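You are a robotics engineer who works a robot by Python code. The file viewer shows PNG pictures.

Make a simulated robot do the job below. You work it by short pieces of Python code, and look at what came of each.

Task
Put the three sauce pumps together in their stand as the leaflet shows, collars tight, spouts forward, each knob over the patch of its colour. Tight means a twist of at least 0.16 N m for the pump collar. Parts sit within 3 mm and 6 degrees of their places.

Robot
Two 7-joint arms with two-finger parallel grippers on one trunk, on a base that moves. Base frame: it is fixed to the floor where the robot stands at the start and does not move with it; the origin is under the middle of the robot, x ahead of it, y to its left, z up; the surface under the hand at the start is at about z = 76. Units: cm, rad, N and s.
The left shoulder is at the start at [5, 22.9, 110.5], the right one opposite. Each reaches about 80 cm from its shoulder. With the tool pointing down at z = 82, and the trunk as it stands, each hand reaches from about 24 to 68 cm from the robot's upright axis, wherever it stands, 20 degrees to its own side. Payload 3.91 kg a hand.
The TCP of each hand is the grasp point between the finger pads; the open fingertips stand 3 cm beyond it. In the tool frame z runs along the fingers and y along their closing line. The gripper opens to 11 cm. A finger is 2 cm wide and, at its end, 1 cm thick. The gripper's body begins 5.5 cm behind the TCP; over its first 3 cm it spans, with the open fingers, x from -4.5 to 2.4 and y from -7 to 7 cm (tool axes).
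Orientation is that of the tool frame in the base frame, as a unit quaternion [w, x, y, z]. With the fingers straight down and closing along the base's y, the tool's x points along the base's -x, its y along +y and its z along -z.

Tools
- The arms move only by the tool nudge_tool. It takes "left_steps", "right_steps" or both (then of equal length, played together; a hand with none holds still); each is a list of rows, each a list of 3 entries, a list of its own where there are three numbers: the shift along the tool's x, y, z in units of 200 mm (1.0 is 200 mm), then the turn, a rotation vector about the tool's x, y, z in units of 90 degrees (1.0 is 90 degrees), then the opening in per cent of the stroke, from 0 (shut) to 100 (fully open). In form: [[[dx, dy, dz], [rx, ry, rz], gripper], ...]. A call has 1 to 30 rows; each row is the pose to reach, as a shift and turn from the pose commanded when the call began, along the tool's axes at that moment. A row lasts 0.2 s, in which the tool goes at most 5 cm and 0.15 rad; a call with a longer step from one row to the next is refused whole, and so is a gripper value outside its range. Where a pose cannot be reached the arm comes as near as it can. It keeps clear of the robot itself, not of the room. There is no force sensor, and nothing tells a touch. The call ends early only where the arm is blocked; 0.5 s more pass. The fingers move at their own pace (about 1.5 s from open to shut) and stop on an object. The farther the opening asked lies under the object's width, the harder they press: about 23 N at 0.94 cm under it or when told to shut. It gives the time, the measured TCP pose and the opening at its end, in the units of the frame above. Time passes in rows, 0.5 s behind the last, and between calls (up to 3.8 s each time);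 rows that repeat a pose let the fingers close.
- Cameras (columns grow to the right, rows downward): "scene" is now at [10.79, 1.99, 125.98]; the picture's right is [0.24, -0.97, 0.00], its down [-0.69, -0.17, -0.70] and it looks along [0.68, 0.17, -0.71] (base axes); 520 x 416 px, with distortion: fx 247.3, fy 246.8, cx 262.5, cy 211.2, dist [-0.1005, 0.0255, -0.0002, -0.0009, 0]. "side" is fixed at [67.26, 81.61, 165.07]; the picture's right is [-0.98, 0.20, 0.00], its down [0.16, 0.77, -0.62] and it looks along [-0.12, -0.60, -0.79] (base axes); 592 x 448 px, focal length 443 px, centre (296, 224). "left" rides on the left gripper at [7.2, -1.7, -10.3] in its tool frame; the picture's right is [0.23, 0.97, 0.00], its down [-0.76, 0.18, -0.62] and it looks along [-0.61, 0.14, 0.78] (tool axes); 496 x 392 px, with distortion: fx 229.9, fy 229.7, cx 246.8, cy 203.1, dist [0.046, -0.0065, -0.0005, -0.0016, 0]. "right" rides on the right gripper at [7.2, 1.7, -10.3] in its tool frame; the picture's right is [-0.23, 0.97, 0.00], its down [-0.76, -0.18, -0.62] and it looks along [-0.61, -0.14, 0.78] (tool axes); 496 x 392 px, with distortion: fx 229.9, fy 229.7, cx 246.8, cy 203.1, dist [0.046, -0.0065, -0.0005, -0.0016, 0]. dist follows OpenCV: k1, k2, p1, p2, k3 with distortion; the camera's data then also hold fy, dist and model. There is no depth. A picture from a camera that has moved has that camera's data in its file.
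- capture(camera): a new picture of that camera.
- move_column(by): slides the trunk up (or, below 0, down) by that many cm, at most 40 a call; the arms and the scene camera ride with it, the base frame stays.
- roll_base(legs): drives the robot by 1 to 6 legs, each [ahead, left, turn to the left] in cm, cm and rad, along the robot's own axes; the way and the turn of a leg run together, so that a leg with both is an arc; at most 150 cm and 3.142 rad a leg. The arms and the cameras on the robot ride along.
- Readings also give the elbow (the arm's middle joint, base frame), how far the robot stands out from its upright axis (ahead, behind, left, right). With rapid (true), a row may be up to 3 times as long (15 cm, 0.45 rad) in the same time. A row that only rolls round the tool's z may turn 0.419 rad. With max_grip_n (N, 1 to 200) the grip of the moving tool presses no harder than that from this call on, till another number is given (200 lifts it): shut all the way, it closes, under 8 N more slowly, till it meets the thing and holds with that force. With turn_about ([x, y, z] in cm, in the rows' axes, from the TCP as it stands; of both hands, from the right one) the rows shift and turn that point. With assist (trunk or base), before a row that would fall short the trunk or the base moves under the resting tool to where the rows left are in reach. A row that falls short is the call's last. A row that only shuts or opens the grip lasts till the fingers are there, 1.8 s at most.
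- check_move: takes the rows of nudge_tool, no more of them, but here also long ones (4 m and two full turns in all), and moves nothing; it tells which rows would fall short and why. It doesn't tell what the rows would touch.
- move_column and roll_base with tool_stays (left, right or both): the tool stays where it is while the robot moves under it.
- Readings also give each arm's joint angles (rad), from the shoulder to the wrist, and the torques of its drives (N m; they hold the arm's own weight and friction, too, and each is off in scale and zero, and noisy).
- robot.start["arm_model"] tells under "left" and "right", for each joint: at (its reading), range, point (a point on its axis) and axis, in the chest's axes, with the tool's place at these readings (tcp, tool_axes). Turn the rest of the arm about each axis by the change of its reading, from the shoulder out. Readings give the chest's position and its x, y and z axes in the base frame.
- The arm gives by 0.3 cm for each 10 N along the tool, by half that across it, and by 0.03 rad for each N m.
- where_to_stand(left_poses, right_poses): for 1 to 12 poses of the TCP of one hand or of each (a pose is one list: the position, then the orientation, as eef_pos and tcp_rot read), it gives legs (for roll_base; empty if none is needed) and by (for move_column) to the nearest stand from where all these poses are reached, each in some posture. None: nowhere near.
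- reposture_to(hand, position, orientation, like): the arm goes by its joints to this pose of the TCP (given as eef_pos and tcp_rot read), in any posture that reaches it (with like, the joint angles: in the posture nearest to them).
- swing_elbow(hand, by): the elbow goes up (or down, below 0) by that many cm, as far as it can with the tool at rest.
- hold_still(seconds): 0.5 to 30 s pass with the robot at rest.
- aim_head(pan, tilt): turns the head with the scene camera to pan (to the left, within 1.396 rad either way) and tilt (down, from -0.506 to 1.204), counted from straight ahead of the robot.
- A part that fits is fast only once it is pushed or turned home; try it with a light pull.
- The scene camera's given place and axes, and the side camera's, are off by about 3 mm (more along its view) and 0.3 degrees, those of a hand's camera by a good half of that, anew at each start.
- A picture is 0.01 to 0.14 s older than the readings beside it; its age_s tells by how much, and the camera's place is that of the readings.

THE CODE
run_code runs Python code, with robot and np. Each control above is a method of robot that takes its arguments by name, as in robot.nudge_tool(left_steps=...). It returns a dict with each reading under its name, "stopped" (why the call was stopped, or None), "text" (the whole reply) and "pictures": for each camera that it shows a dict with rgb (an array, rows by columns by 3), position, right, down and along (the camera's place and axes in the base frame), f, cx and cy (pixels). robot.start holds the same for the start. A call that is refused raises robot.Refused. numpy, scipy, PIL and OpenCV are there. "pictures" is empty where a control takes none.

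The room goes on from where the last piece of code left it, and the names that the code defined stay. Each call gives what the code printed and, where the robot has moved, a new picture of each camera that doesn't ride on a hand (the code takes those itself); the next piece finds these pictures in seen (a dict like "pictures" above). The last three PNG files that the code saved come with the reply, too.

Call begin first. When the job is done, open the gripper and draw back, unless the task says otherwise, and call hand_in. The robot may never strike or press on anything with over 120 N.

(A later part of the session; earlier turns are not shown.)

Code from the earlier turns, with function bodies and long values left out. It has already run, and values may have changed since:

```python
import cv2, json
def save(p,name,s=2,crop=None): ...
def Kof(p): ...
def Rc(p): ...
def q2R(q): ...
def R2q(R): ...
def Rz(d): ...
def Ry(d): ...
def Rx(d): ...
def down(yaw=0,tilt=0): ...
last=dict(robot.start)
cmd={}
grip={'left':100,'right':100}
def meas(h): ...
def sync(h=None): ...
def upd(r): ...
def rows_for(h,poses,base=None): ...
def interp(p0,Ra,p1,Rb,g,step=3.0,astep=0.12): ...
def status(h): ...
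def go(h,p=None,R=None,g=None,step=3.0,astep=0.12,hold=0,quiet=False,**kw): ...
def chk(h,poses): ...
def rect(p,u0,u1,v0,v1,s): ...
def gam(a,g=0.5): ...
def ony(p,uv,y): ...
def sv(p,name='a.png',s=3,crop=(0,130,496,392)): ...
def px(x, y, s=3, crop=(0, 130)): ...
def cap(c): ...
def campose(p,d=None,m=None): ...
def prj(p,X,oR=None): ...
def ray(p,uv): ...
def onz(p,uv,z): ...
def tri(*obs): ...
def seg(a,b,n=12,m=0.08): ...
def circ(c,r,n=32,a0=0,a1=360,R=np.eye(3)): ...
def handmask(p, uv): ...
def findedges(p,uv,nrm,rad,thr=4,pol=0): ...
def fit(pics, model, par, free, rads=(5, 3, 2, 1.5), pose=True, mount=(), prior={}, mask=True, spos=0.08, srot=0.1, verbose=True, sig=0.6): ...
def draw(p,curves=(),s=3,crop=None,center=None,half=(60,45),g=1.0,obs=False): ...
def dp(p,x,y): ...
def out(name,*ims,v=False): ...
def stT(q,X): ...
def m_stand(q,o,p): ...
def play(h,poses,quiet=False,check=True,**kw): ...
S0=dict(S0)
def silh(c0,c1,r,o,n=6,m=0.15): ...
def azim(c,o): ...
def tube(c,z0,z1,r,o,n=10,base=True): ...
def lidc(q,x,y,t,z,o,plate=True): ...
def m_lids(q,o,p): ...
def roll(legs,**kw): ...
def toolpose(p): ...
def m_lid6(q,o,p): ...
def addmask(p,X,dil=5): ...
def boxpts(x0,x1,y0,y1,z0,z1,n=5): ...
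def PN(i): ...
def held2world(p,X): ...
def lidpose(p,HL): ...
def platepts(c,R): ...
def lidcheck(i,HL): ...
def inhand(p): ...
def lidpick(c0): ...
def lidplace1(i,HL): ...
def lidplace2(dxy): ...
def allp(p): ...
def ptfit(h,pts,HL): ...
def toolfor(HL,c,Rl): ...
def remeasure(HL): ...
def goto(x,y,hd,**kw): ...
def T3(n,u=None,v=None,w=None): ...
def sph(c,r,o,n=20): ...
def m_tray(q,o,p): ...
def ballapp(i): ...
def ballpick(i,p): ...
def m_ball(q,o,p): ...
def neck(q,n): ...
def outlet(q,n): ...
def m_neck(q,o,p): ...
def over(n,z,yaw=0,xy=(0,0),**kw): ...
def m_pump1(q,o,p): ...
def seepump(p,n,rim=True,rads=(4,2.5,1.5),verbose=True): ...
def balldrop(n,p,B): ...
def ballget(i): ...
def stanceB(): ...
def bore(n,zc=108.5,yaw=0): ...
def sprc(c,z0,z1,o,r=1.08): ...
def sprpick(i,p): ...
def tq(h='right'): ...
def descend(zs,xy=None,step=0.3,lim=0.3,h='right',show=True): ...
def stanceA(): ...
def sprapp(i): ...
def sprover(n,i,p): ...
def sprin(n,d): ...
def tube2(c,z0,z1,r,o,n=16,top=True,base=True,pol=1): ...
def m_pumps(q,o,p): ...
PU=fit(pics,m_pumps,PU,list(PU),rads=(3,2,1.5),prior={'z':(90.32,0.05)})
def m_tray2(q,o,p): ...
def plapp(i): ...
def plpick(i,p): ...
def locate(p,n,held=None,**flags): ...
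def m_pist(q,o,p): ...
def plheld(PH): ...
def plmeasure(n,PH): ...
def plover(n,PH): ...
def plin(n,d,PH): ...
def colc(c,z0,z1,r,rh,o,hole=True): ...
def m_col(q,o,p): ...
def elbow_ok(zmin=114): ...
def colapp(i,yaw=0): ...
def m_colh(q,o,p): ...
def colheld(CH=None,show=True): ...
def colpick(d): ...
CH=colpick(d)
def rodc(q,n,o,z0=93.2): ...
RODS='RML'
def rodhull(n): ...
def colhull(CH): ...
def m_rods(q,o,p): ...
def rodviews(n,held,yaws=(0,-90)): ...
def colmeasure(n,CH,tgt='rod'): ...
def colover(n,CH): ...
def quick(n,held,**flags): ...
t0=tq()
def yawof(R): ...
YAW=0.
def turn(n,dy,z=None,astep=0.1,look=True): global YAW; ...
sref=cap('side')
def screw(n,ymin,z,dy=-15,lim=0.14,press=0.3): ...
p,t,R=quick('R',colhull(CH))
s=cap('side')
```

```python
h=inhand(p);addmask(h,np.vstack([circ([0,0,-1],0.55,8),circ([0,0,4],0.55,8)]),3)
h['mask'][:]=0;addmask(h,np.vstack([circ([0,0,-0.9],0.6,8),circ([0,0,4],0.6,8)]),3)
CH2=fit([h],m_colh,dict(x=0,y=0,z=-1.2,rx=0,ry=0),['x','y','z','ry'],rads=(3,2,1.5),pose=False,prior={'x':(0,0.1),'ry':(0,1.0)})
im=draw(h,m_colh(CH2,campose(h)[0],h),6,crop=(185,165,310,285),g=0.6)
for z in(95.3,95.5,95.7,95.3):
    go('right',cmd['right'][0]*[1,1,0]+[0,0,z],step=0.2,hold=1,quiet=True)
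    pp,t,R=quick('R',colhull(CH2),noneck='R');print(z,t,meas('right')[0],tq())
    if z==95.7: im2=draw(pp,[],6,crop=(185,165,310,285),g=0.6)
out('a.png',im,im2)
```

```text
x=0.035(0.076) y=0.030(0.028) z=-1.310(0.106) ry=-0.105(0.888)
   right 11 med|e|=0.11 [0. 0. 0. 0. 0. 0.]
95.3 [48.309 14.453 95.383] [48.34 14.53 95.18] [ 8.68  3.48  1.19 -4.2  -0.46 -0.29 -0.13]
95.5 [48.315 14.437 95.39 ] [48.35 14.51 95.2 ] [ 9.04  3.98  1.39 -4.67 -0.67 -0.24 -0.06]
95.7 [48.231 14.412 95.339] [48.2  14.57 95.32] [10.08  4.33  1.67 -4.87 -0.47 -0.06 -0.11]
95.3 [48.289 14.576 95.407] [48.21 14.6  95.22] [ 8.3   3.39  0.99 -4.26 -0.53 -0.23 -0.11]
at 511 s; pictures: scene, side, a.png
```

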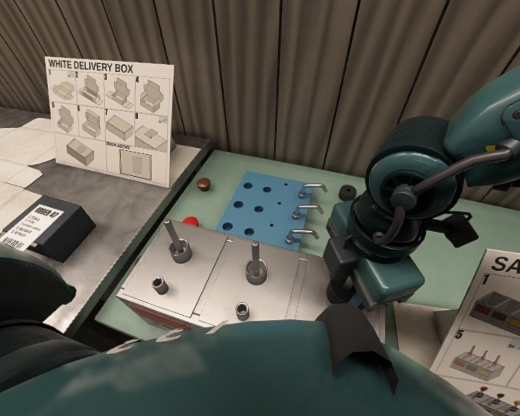

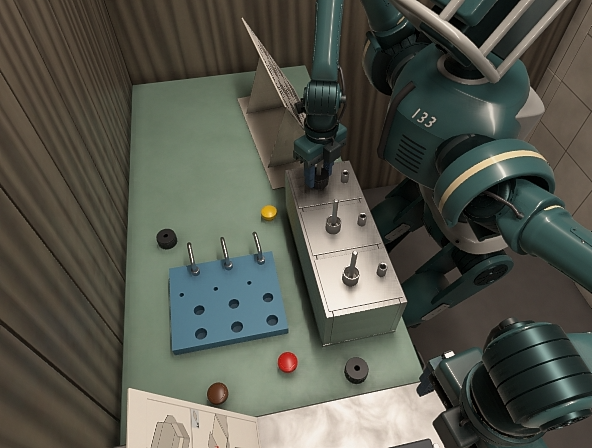

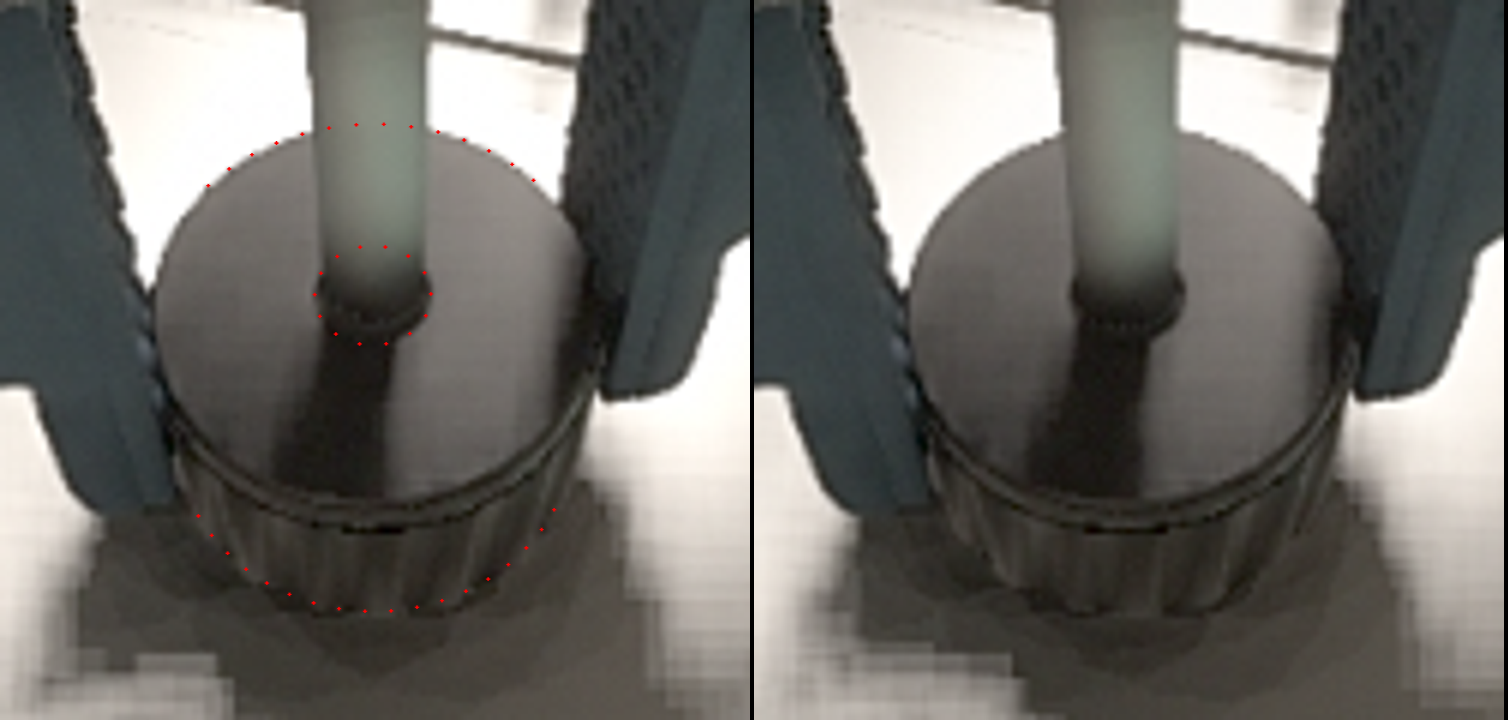

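```python
def m_colon(q,o,p):
    c=[q['x'],q['y']];az=azim(c,o);z=q['z']
    return [(circ([*c,z-0.1],2.27,12,az+75,az+160),1),(circ([*c,z-0.1],2.27,12,az+200,az+285),1),(circ([*c,z-2.5],2.27,18,az-68,az+68),1)]
def colheight(n,z,**flags):
    c=neck(PU,n);p=cap('right');handmask(p,np.zeros((1,2)));m0=p['mask'].copy()
    addmask(p,np.vstack([circ([c[0],c[1],z],2.3,16),circ([c[0],c[1],z-2.55],2.3,16)]),5)
    for k in RODS: addmask(p,rodhull(k),5)
    locate(p,n,noneck=NONECK,**flags);p['mask']=m0
    q=fit([p],m_colon,dict(x=c[0],y=c[1],z=z),['x','y','z'],rads=(3,2,1.5),pose=False,prior={'x':(c[0],0.02),'y':(c[1],0.02)})
    return q,draw(p,m_colon(q,campose(p)[0],p)+m_pumps(PU,campose(p)[0],p),4,crop=(150,150,350,392),g=0.6),p
NONECK='R'
def rewind(y,z):
    global YAW
    go('right',g=56,quiet=True);go('right',hold=1,quiet=True)
    YAW=y
    steps=[];y0=yawof(cmd['right'][1])
def spin(y1,z=None,g=None,astep=0.14):
    # turn about the tool's axis from YAW to y1
    global YAW
    c0=cmd['right'][0].copy();c1=c0.copy()
    if z is not None: c1[2]=z
    k=max(1,int(np.ceil(abs(np.radians(y1-YAW))/astep)))
    ps=[(c0+(c1-c0)*i/k,down(YAW+(y1-YAW)*i/k,0),grip['right'] if g is None else g) for i in range(1,k+1)]
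    for i in range(0,k,18): play('right',ps[i:i+18],quiet=True)
    YAW=y1
go('right',g=56,quiet=True);go('right',hold=1,quiet=True)
spin(0,95.5)
q,im,p=colheight('R',94.0)
print(status('right'))
out('a.png',im)
```

```text
located: n=58 med=0.26 d= [-0.025  0.037 -0.025 -0.05   0.027 -0.131] true-cmd [-0.206 -0.027 -0.014] rot [-0.208 -0.024 -0.184]
x=48.211(0.017) y=14.499(0.010) z=93.980(0.029)
   right 39 med|e|=0.29 [-0.025  0.037 -0.025 -0.05   0.027 -0.131]
right t=519.5 pos=[48.45 14.65 95.38] err=[-0.018  0.001 -0.12 ] roterr(deg)=[-0.115  0.     0.   ] gap=6.2 q=[ 2.035  0.393 -1.833  2.271 -1.279  1.25  -1.368]
at 519 s; pictures: scene, side, a.png
```

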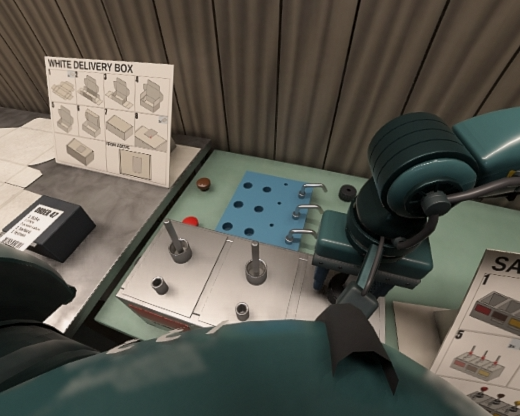

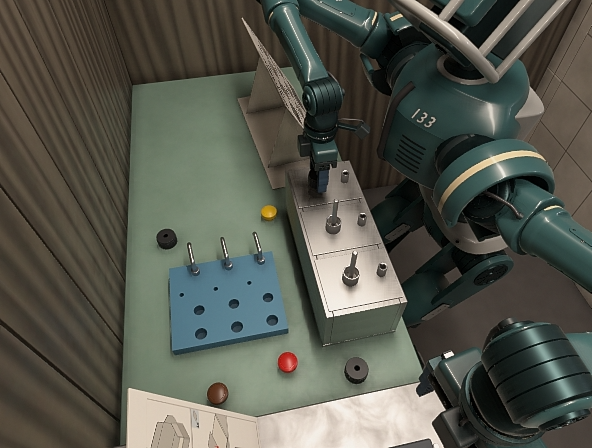

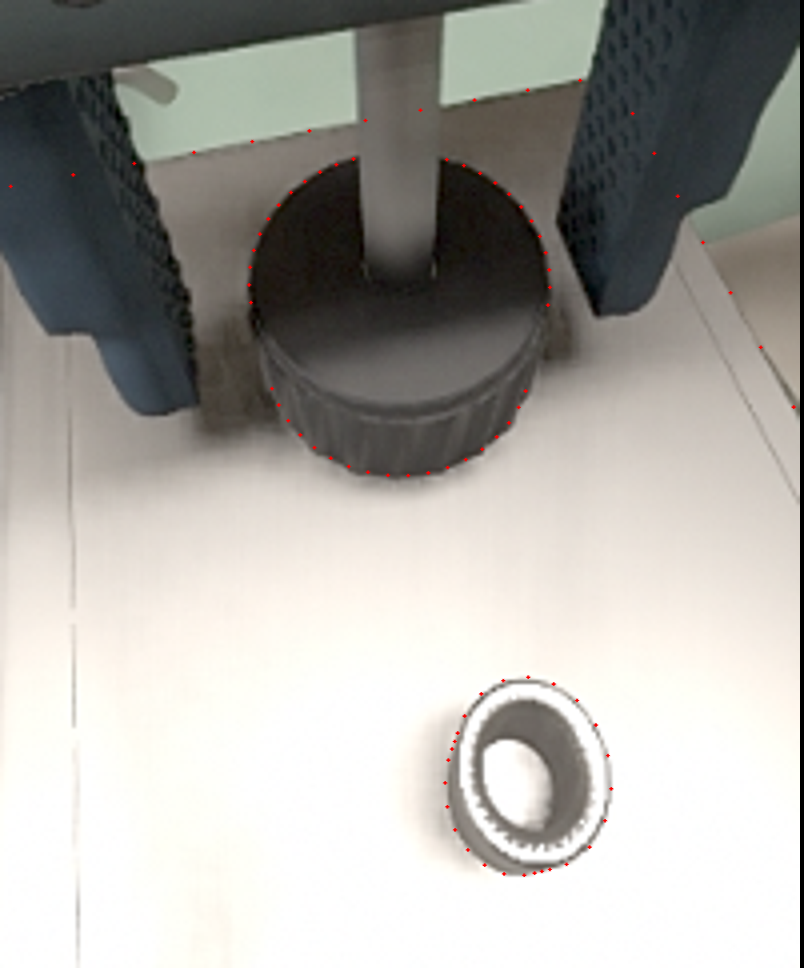

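```python
def stroke(n,y0=60,y1=-240,dy=-10,lim=0.12,F=10,press=0.1,pitch=0.3,regrip=True):
    global YAW
    if regrip:
        spin(y0)
        go('right',g=0,max_grip_n=F,quiet=True);go('right',hold=2,quiet=True)
    z0=cmd['right'][0][2]-(press if regrip else 0);ys=YAW;log=[]
    hit=False
    while YAW+dy>=y1:
        YAW+=dy;c=cmd['right'][0].copy();c[2]=z0-pitch*(ys-YAW)/360
        go('right',c,down(YAW,0),astep=0.1,quiet=True)
        T=tq();log.append((YAW,T[6],last['right_finger_gap']))
        if T[6]>lim: hit=True;break
    print(' '.join('%d:%.2f/%.2f'%l for l in log));print(status('right'),tq())
    return hit
hit=stroke('R')
print(hit)
```

```text
50:0.01/4.62 40:0.02/4.62 30:0.03/4.62 20:0.03/4.62 10:0.02/4.62 0:0.03/4.62 -10:0.03/4.62 -20:0.03/4.58 -30:0.02/4.58 -40:0.00/4.59 -50:0.01/4.59 -60:0.02/4.59 -70:0.01/4.58 -80:0.00/4.57 -90:0.03/4.57 -100:0.03/4.53 -110:-0.03/4.54 -120:0.01/4.50 -130:0.01/4.54 -140:0.03/4.50 -150:0.01/4.52 -160:0.03/4.52 -170:0.02/4.51 -180:0.02/4.51 -190:0.03/4.46 -200:0.02/4.46 -210:0.01/4.46 -220:0.02/4.46 -230:0.03/4.46 -240:0.03/4.46
right t=546.2 pos=[48.29 14.58 95.04] err=[-0.178 -0.069 -0.11 ] roterr(deg)=[ 0.073  0.355 -0.001] gap=4.46 q=[ 2.62   0.056 -2.328  2.272 -0.695  0.656  2.361] [ 8.08  1.71  1.15 -3.53 -0.4  -0.57  0.03]
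False
at 546 s; pictures: scene, side
```

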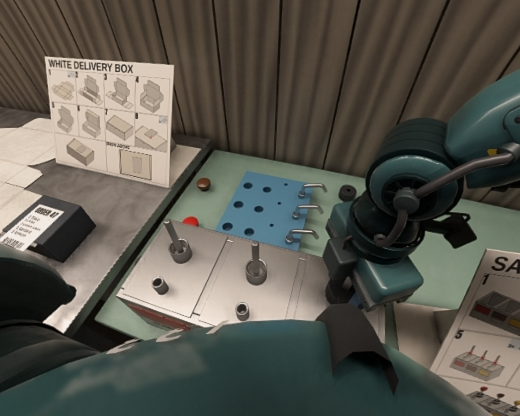

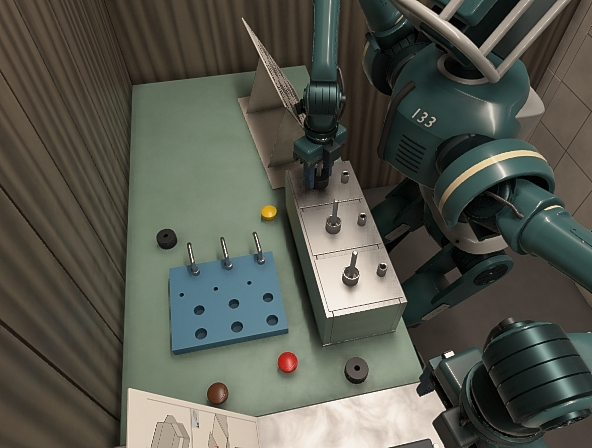

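```python
def rewind(n,z):
    go('right',g=56,quiet=True);go('right',hold=1,quiet=True)
    spin(0)
    q,im,p=colheight(n,z)
    s=cap('side')
    out('a.png',draw(p,m_colon(q,campose(p)[0],p)+m_pumps(PU,campose(p)[0],p),3,g=0.6));out('b.png',draw(sref,[],6,crop=(280,140,410,310)),draw(s,[],6,crop=(280,140,410,310)))
    return q,p
q,p=rewind('R',93.75)
```

```text
located: n=66 med=0.18 d= [-0.013 -0.045  0.023  0.096  0.004 -0.052] true-cmd [-0.22  -0.173 -0.091] rot [ 0.101  0.035 -0.131]
x=48.217(0.018) y=14.496(0.010) z=93.805(0.028)
   right 35 med|e|=0.23 [-0.013 -0.045  0.023  0.096  0.004 -0.052]
at 554 s; pictures: scene, side, a.png, b.png
```

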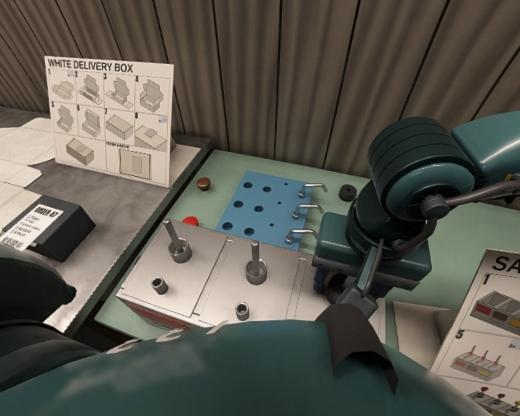

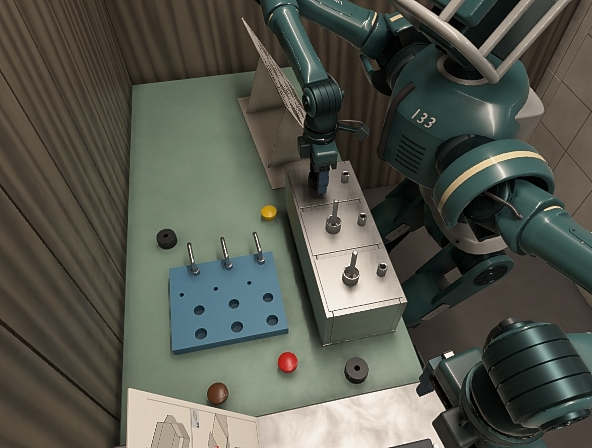

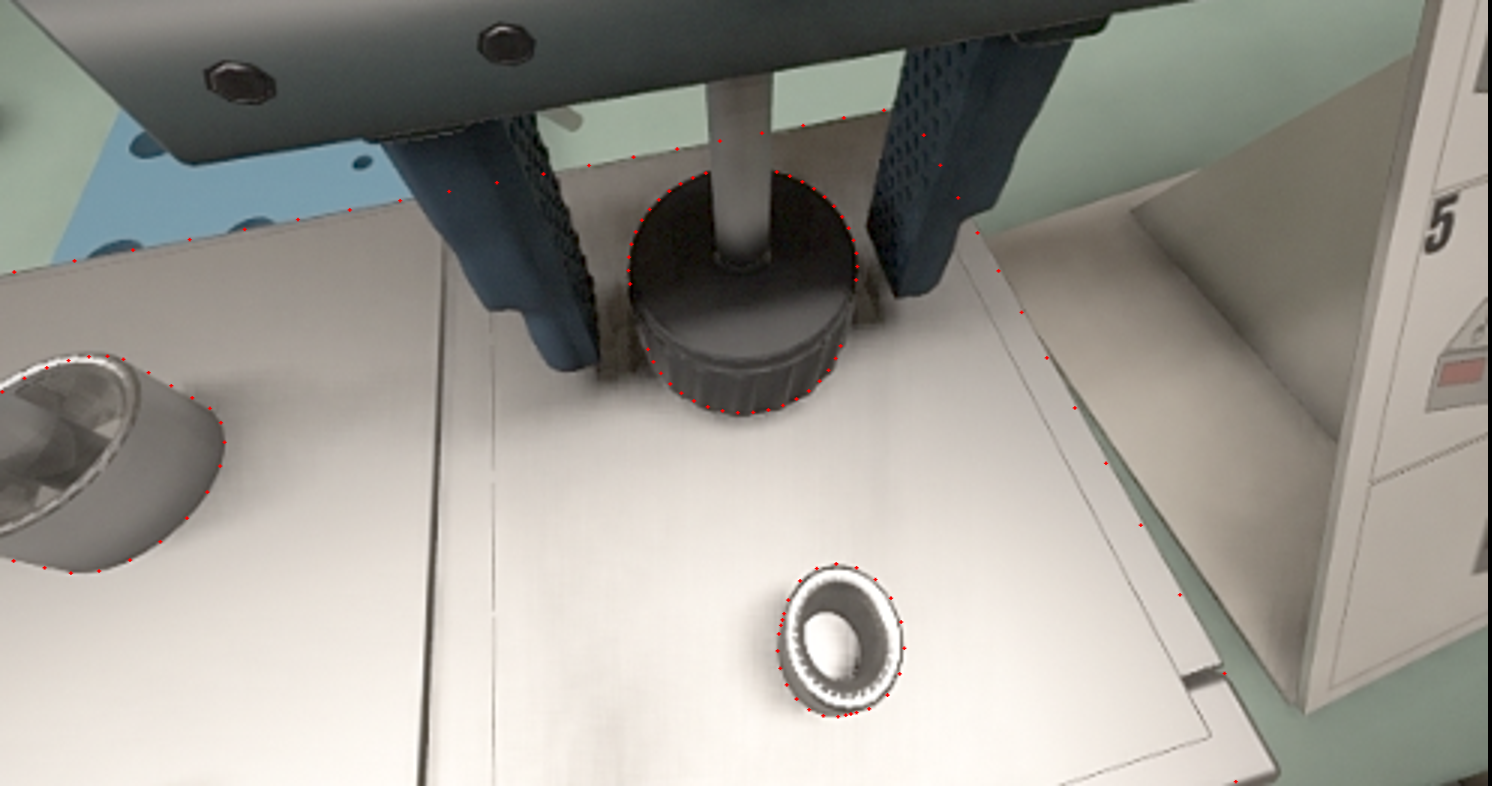

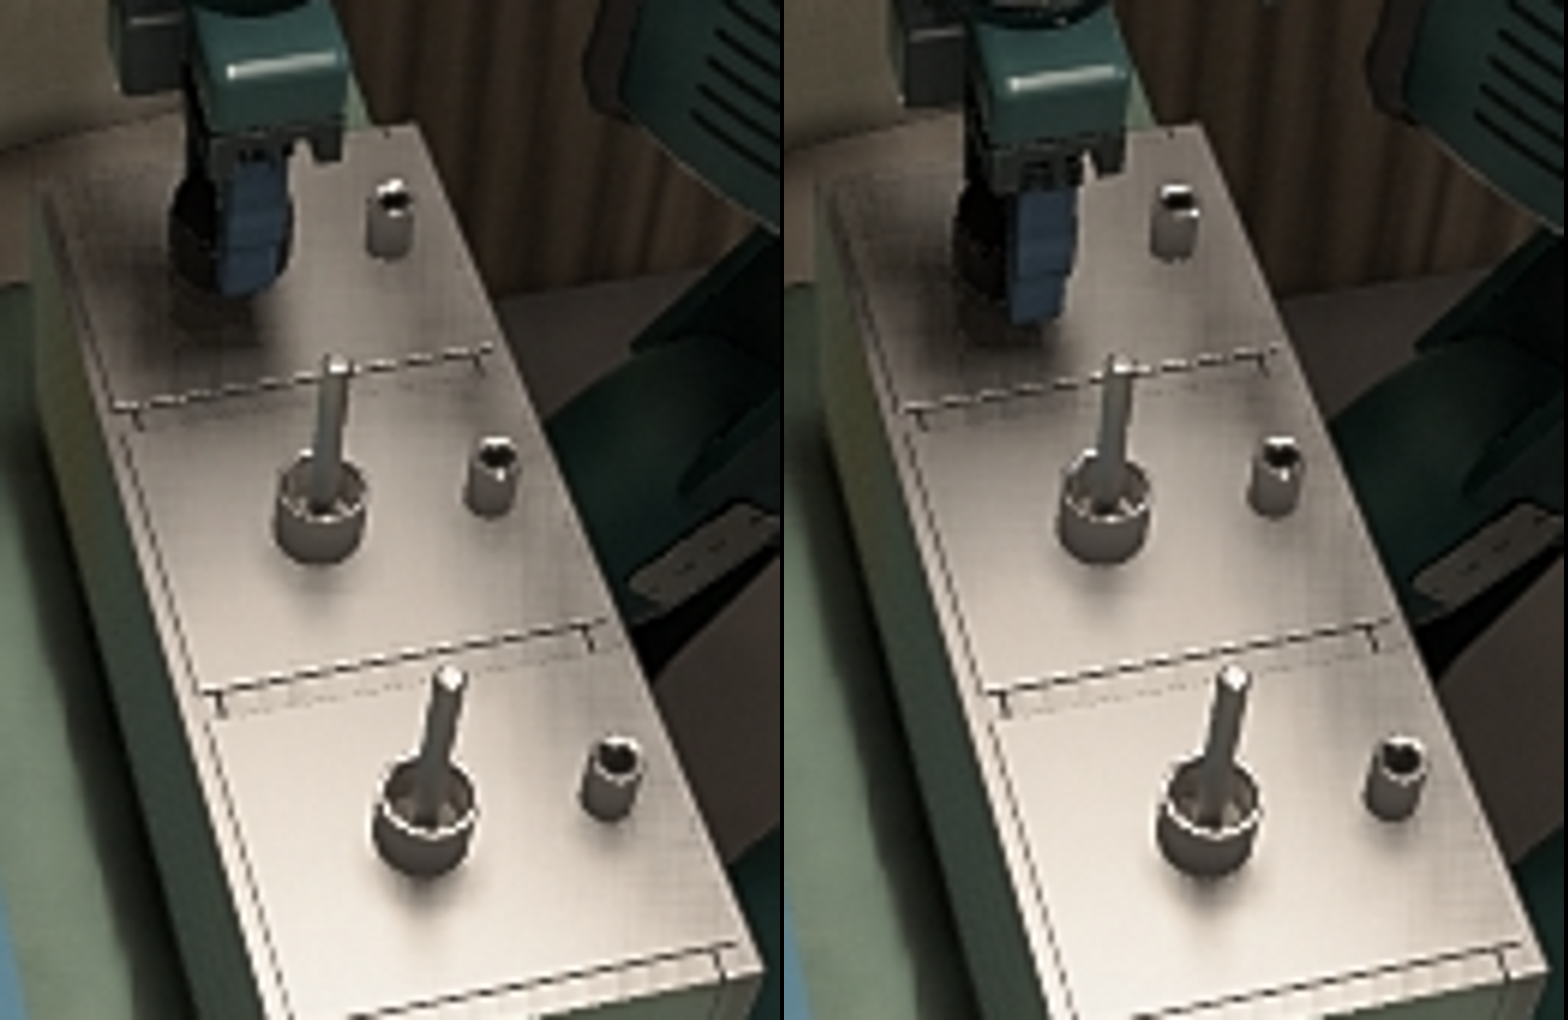

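```python
go('right',cmd['right'][0]*[1,1,0]+[0,0,95.25],quiet=True)
hit=stroke('R',pitch=0.25)
print(hit)
if not hit: q,p=rewind('R',93.6)
```

```text
50:0.01/4.60 40:0.00/4.60 30:0.03/4.60 20:0.02/4.60 10:0.03/4.60 0:0.03/4.60 -10:0.02/4.60 -20:0.02/4.60 -30:0.03/4.60 -40:0.02/4.60 -50:0.03/4.60 -60:-0.07/4.60 -70:0.01/4.60 -80:-0.01/4.58 -90:0.05/4.57 -100:0.02/4.57 -110:0.02/4.57 -120:0.01/4.56 -130:0.00/4.52 -140:0.01/4.52 -150:0.02/4.47 -160:0.01/4.44 -170:-0.02/4.42 -180:-0.02/4.42 -190:0.02/4.42 -200:0.01/4.42 -210:0.05/4.42 -220:0.04/4.42 -230:0.02/4.42 -240:0.03/4.42
right t=582.0 pos=[48.39 14.49 94.87] err=[-0.078 -0.159 -0.072] roterr(deg)=[-0.397  0.229 -0.257] gap=4.42 q=[ 2.606  0.056 -2.325  2.271 -0.723  0.661  2.391] [ 7.74  1.73  2.06 -3.18 -0.18 -0.85  0.03]
False
  located: n=63 med=0.17 d= [-0.081 -0.021 -0.047  0.093  0.014  0.01 ] true-cmd [-0.183 -0.129 -0.143] rot [-0.203  0.123 -0.115]
x=48.219(0.017) y=14.495(0.009) z=93.659(0.028)
   right 34 med|e|=0.19 [-0.081 -0.021 -0.047  0.093  0.014  0.01 ]
at 590 s; pictures: scene, side, a.png, b.png
```

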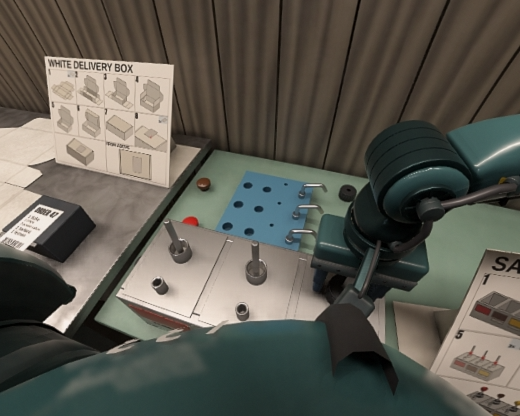

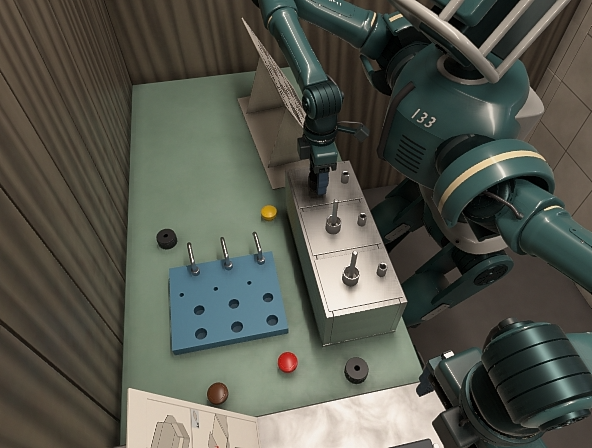

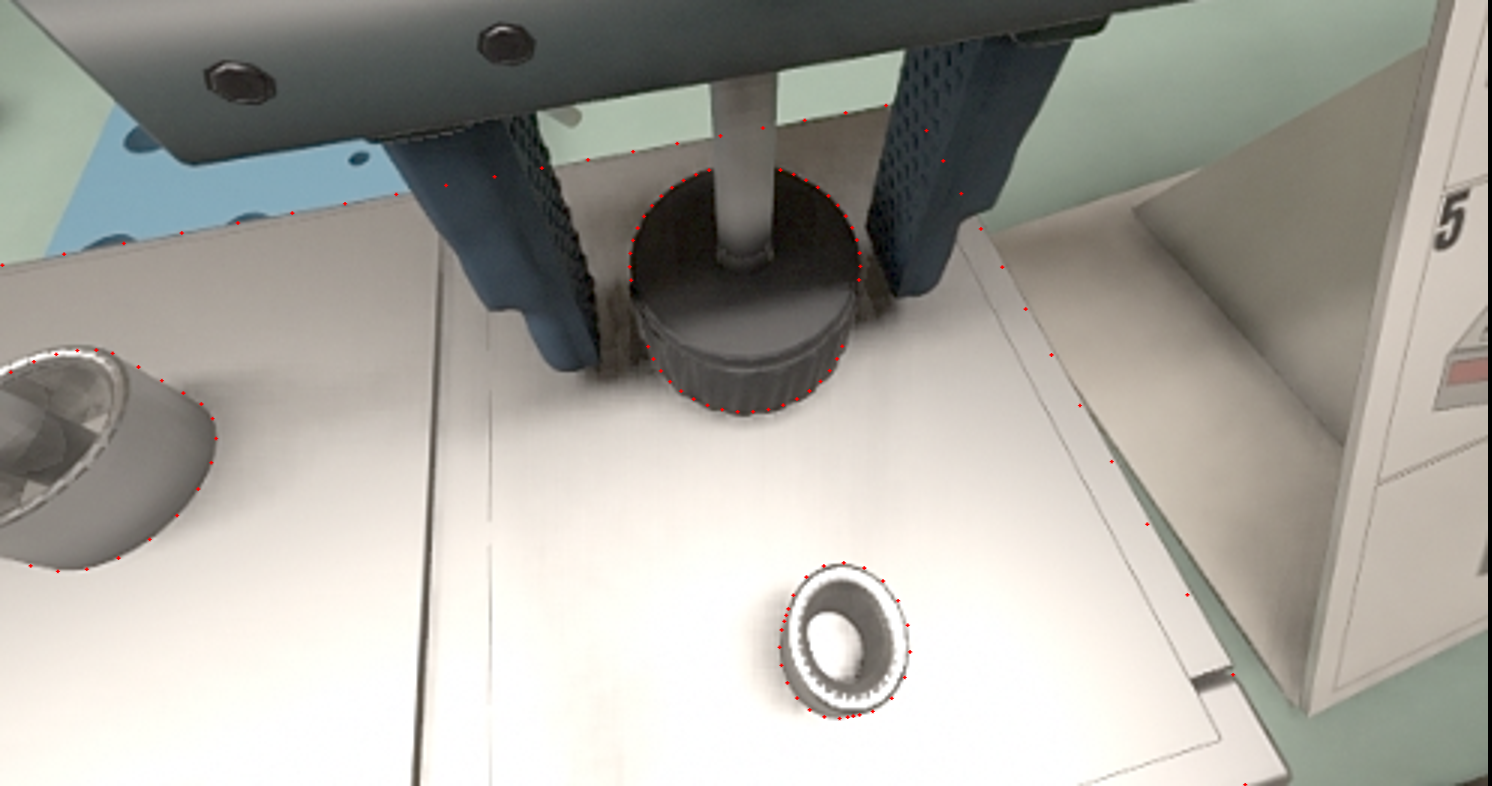

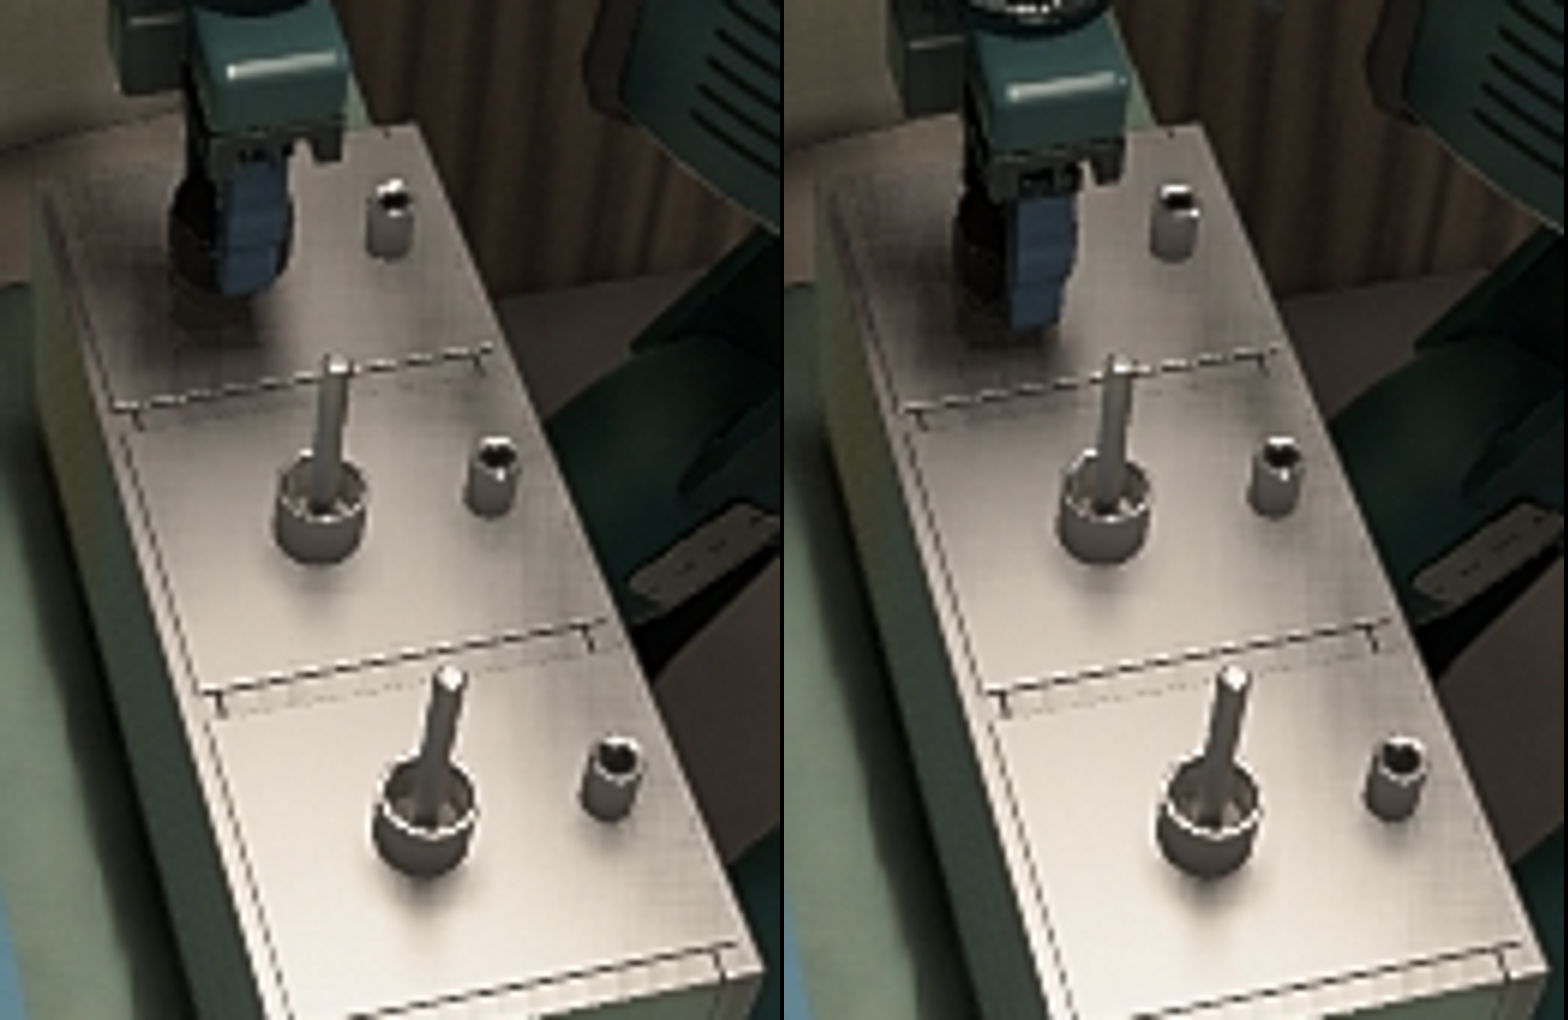

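```python
go('right',cmd['right'][0]*[1,1,0]+[0,0,95.15],quiet=True)
hit=stroke('R',pitch=0.2)
print(hit)
if not hit:
    q,p=rewind('R',93.5)
```

```text
50:0.02/4.61 40:0.02/4.61 30:0.03/4.60 20:-0.03/4.62 10:0.03/4.62 0:0.03/4.62 -10:0.02/4.58 -20:0.02/4.58 -30:0.01/4.58 -40:0.01/4.58 -50:-0.02/4.60 -60:0.02/4.59 -70:-0.05/4.59 -80:-0.01/4.53 -90:0.02/4.55 -100:0.03/4.55 -110:0.02/4.54 -120:0.01/4.48 -130:0.01/4.43 -140:0.03/4.43 -150:0.02/4.43 -160:0.02/4.43 -170:0.03/4.43 -180:0.01/4.43 -190:0.14/4.43
right t=614.1 pos=[48.36 14.65 94.7 ] err=[-0.108  0.001 -0.211] roterr(deg)=[0.04  0.457 0.13 ] gap=4.43 q=[ 2.423  0.202 -2.189  2.271 -0.995  0.833  1.738] [ 8.94  0.61  2.37 -3.26 -0.3  -0.27  0.14]
True
at 614 s; pictures: scene, side
```

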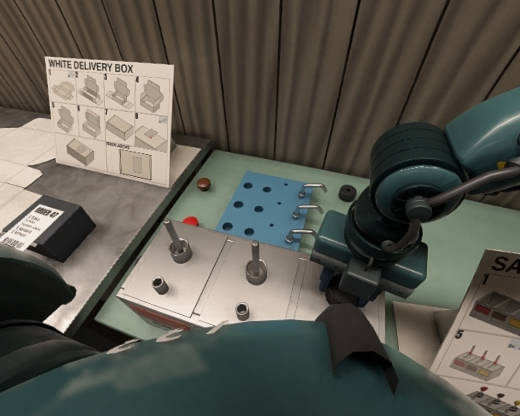

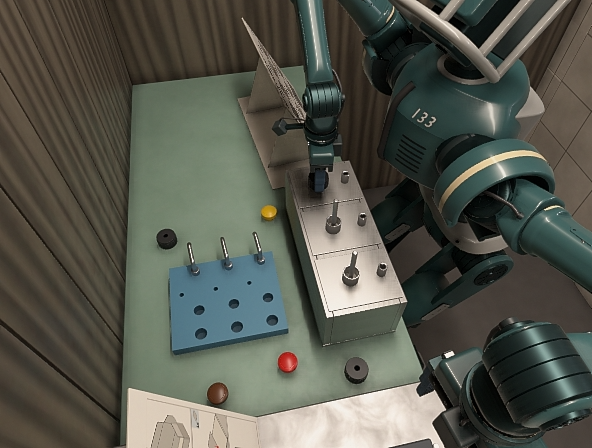

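```python
def outpx(s,n):
    # shift of the outlet in the side picture against the reference
    c=np.round(prj(S0,outlet(PU,n)-[0,0,1])).astype(int)
    a=cv2.cvtColor(sref['rgb'],cv2.COLOR_RGB2GRAY).astype(np.float32)[c[1]-10:c[1]+10,c[0]-7:c[0]+7]
    b=cv2.cvtColor(s['rgb'],cv2.COLOR_RGB2GRAY).astype(np.float32)[c[1]-16:c[1]+16,c[0]-13:c[0]+13]
    a=cv2.resize(a,None,fx=5,fy=5,interpolation=cv2.INTER_CUBIC);b=cv2.resize(b,None,fx=5,fy=5,interpolation=cv2.INTER_CUBIC)
    m=cv2.matchTemplate(b,a,cv2.TM_CCOEFF_NORMED);i=np.unravel_index(m.argmax(),m.shape)
    return np.array([i[1]-30,i[0]-30])/5,round(float(m.max()),2)
def tighten(n,target=0.30,dy=-3,maxn=12,F=15,dz=-0.15):
    global YAW
    go('right',cmd['right'][0]+[0,0,dz],max_grip_n=F,hold=1,quiet=True)
    print('start',tq(),outpx(cap('side'),n))
    for k in range(maxn):
        YAW+=dy;go('right',None,down(YAW,0),quiet=True)
        T=tq();o=outpx(cap('side'),n);print(YAW,'tq7',T[6],'yawerr %.2f'%((yawof(meas('right')[1])-YAW+180)%360-180),'gap',last['right_finger_gap'],o)
        if T[6]>target or (abs(o[0]).max()>1.5 and o[1]>0.7): break
tighten('R')
```

```text
start [ 8.33  0.17  2.04 -2.79 -0.45 -0.21  0.04] (array([0. , 0.2]), 0.89)
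-193 tq7 0.13 yawerr 0.48 gap 4.43 (array([0. , 0.2]), 0.89)
-196 tq7 0.17 yawerr 0.26 gap 4.43 (array([0. , 0.2]), 0.89)
-199 tq7 0.22 yawerr 0.70 gap 4.43 (array([0. , 0.2]), 0.91)
-202 tq7 0.23 yawerr 0.68 gap 4.43 (array([0. , 0.2]), 0.89)
-205 tq7 0.23 yawerr 0.65 gap 4.43 (array([0. , 0.2]), 0.91)
-208 tq7 0.29 yawerr 0.82 gap 4.43 (array([0. , 0.2]), 0.89)
-211 tq7 0.28 yawerr 0.98 gap 4.43 (array([0. , 0.2]), 0.91)
-214 tq7 0.48 yawerr 1.12 gap 4.47 (array([0. , 0.2]), 0.88)
at 618 s; pictures: scene, side
```

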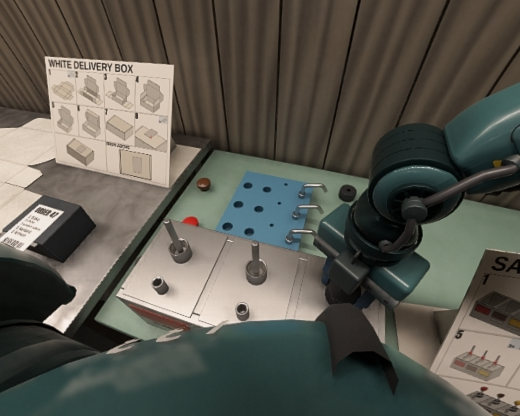

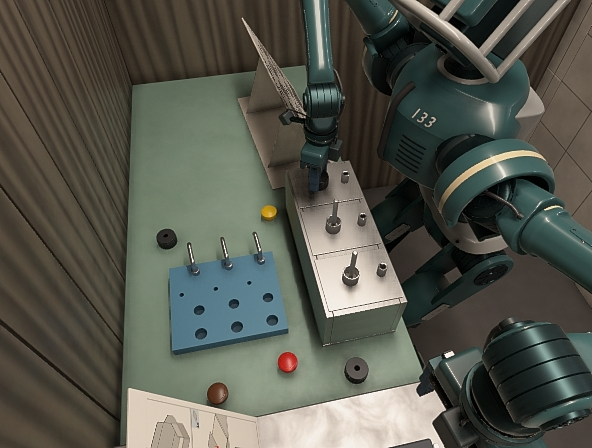

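```python
go('right',cmd['right'][0]+[0,0,0.2],down(YAW+0.7,0),quiet=True);YAW+=0.7
q,p=rewind('R',93.5)
go('right',cmd['right'][0]*[1,1,0]+[0,0,105],step=1.5,quiet=True)
go('right',[66,12,104],step=2.5,quiet=True)
go('right',[80,12.7,96],step=2.5)
```

```text
located: n=63 med=0.18 d= [ 0.033 -0.01   0.063  0.1    0.017 -0.017] true-cmd [-0.191 -0.152 -0.255] rot [0.13  0.06  0.077]
x=48.205(0.017) y=14.469(0.010) z=93.480(0.030)
   right 39 med|e|=0.34 [ 0.033 -0.01   0.063  0.1    0.017 -0.017]
right t=631.6 pos=[79.8  12.56 95.64] err=[-0.2  -0.14 -0.36] roterr(deg)=[ 0.     0.229 -0.115] gap=6.18 q=[ 1.749  0.136 -1.812  0.892 -1.295  1.518 -2.412] elbow [56.5, -5.81, 115.46]
at 632 s; pictures: scene, side, a.png, b.png
```

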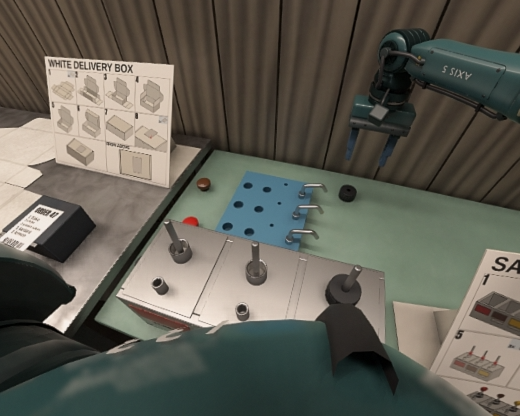

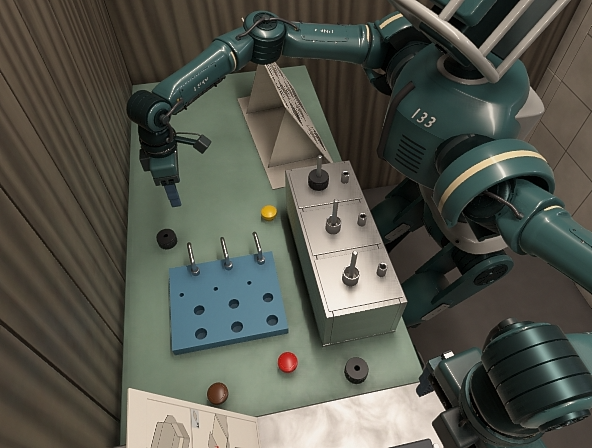

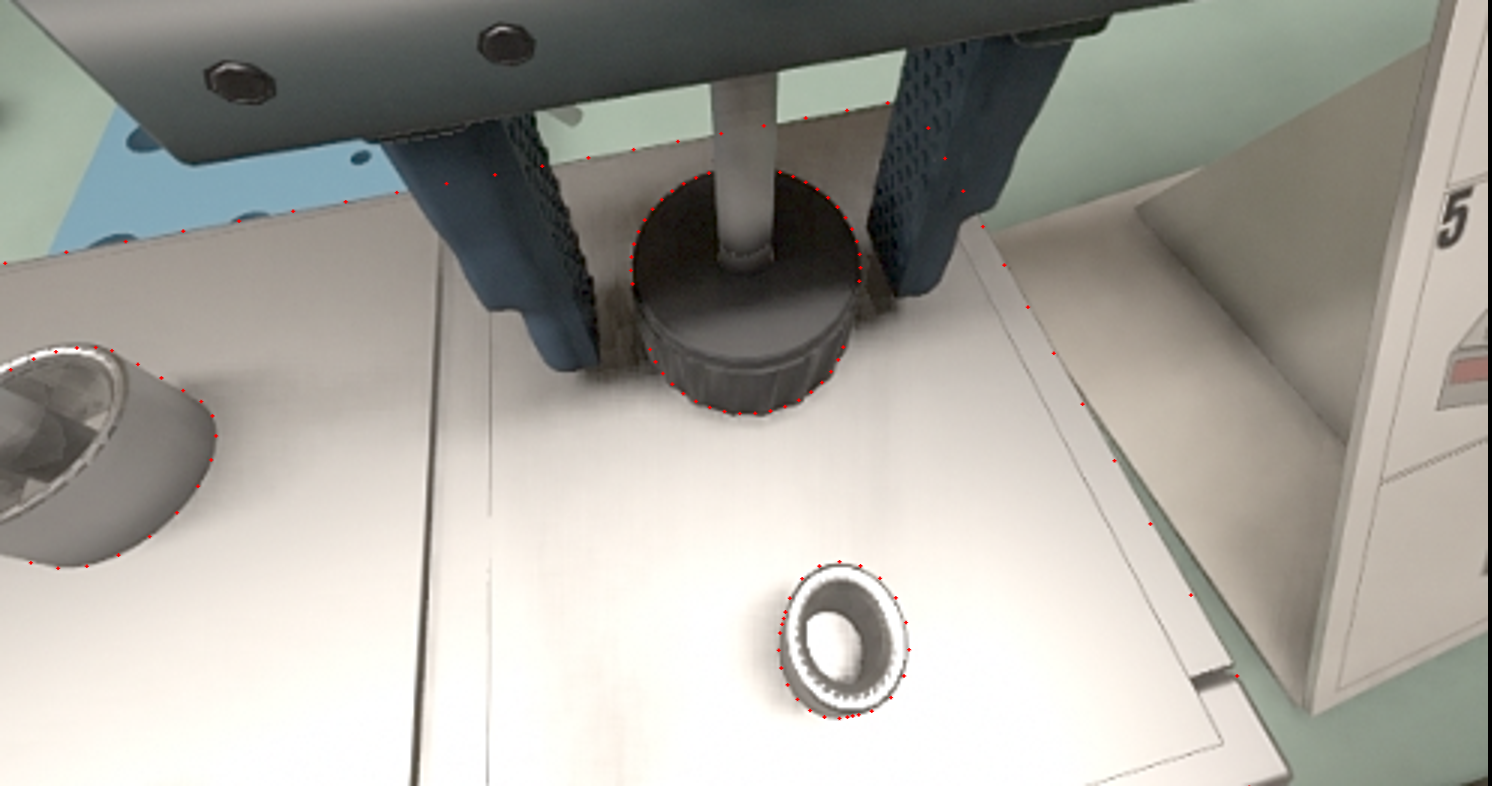

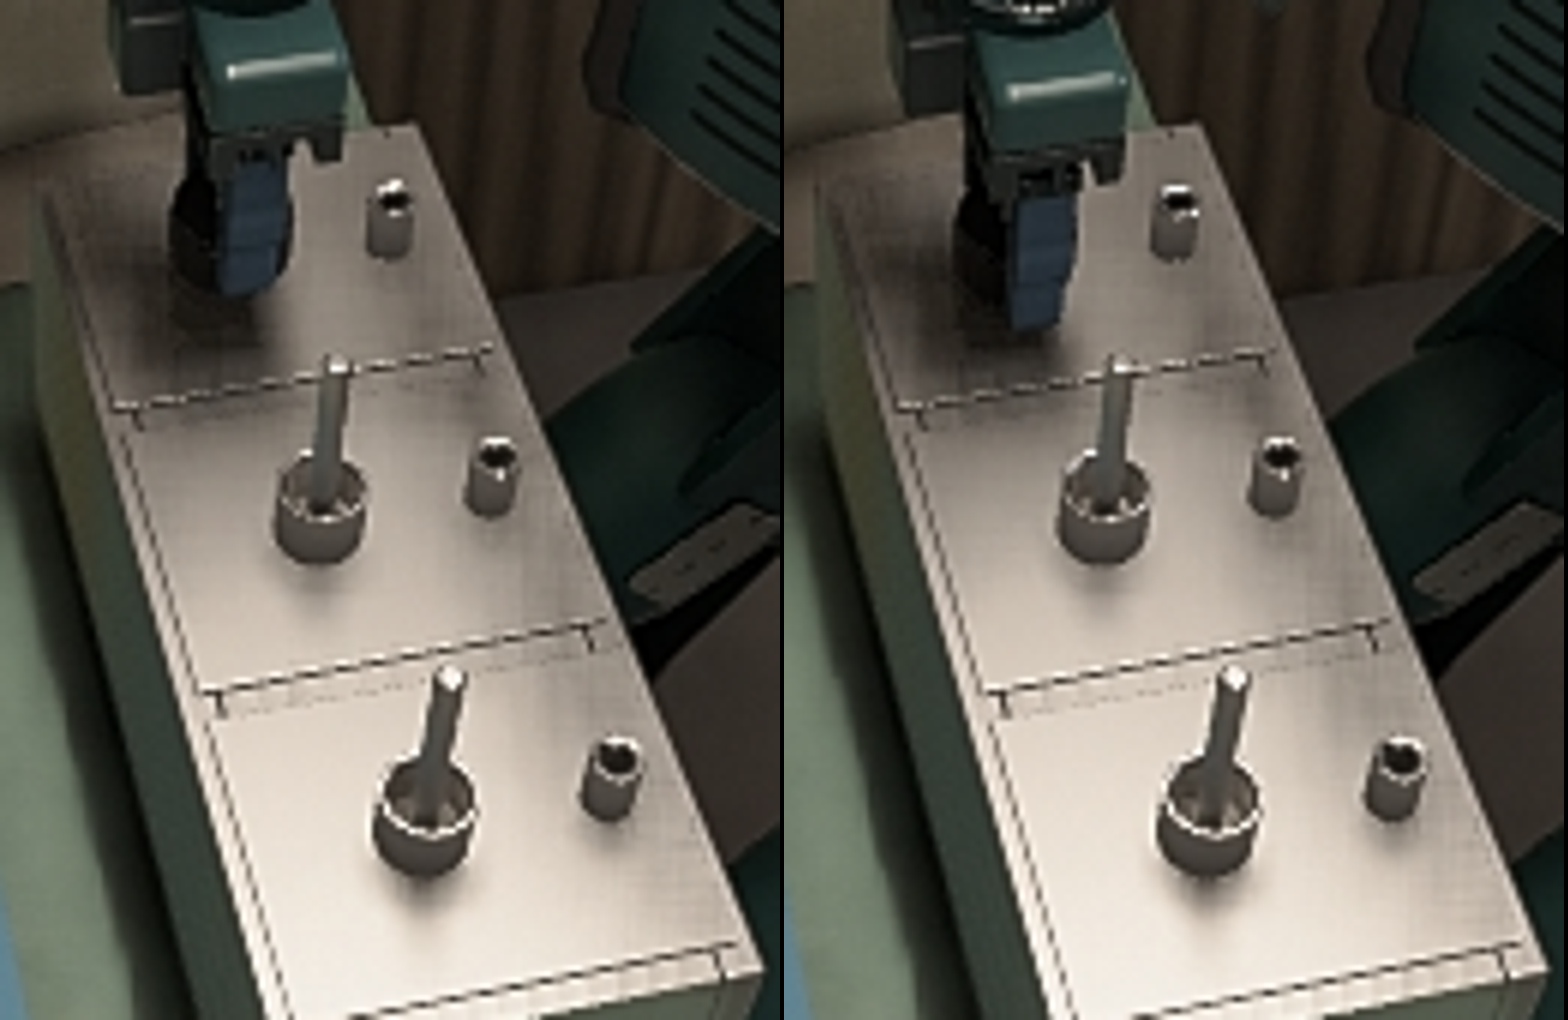

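```python
stanceA()
print(status('right'))
go('right',[80,12.7,98],down(0,0),g=62,step=2.5);elbow_ok(119)
d=colapp(3)
```

```text
base [21.01, 25.33, 0.004] stopped None stands out [44.1, 29.5, 62.1, 39.7]
base [21.35, 25.21, 0.224] stopped None stands out [44.2, 29.5, 62.1, 39.8]
right t=636.4 pos=[ 60.66  28.87 105.62] err=[0. 0. 0.] roterr(deg)=[0. 0. 0.] gap=6.18 q=[ 2.114  0.424 -1.751  1.799 -1.075  1.52  -1.297]
right t=639.0 pos=[80.03 12.63 98.12] err=[ 0.03 -0.07  0.12] roterr(deg)=[-0.229  0.     0.229] gap=6.77 q=[ 1.883  0.698 -1.873  1.363 -1.319  1.529 -2.295] elbow [58.58, -8.56, 117.75]
swung [58.58, -8.56, 117.75] -> [58.16, -7.23, 122.08]
right t=641.5 pos=[85.54 12.76 87.92] err=[ 0.234  0.028 -0.08 ] roterr(deg)=[-0.229  0.     0.115] gap=6.77 q=[ 1.77   0.51  -2.128  1.035 -1.176  1.283 -2.499] elbow [61.19, -2.86, 114.75]
swung [61.19, -2.86, 114.75] -> [60.9, -0.17, 118.85]
right t=643.7 pos=[85.46 12.72 84.02] err=[ 0.154 -0.012  0.02 ] roterr(deg)=[-0.229 -0.115  0.115] gap=6.77 q=[ 1.772  0.44  -2.344  1.011 -1.011  1.124 -2.548] elbow [61.44, -1.01, 115.15]
x3=85.265(0.023) y3=12.651(0.014) z0=75.988(0.045)
   right 49 med|e|=0.34 [0. 0. 0. 0. 0. 0.]
to go [ 0.011  0.165 -3.996]
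at 644 s; pictures: scene, side, a.png
```

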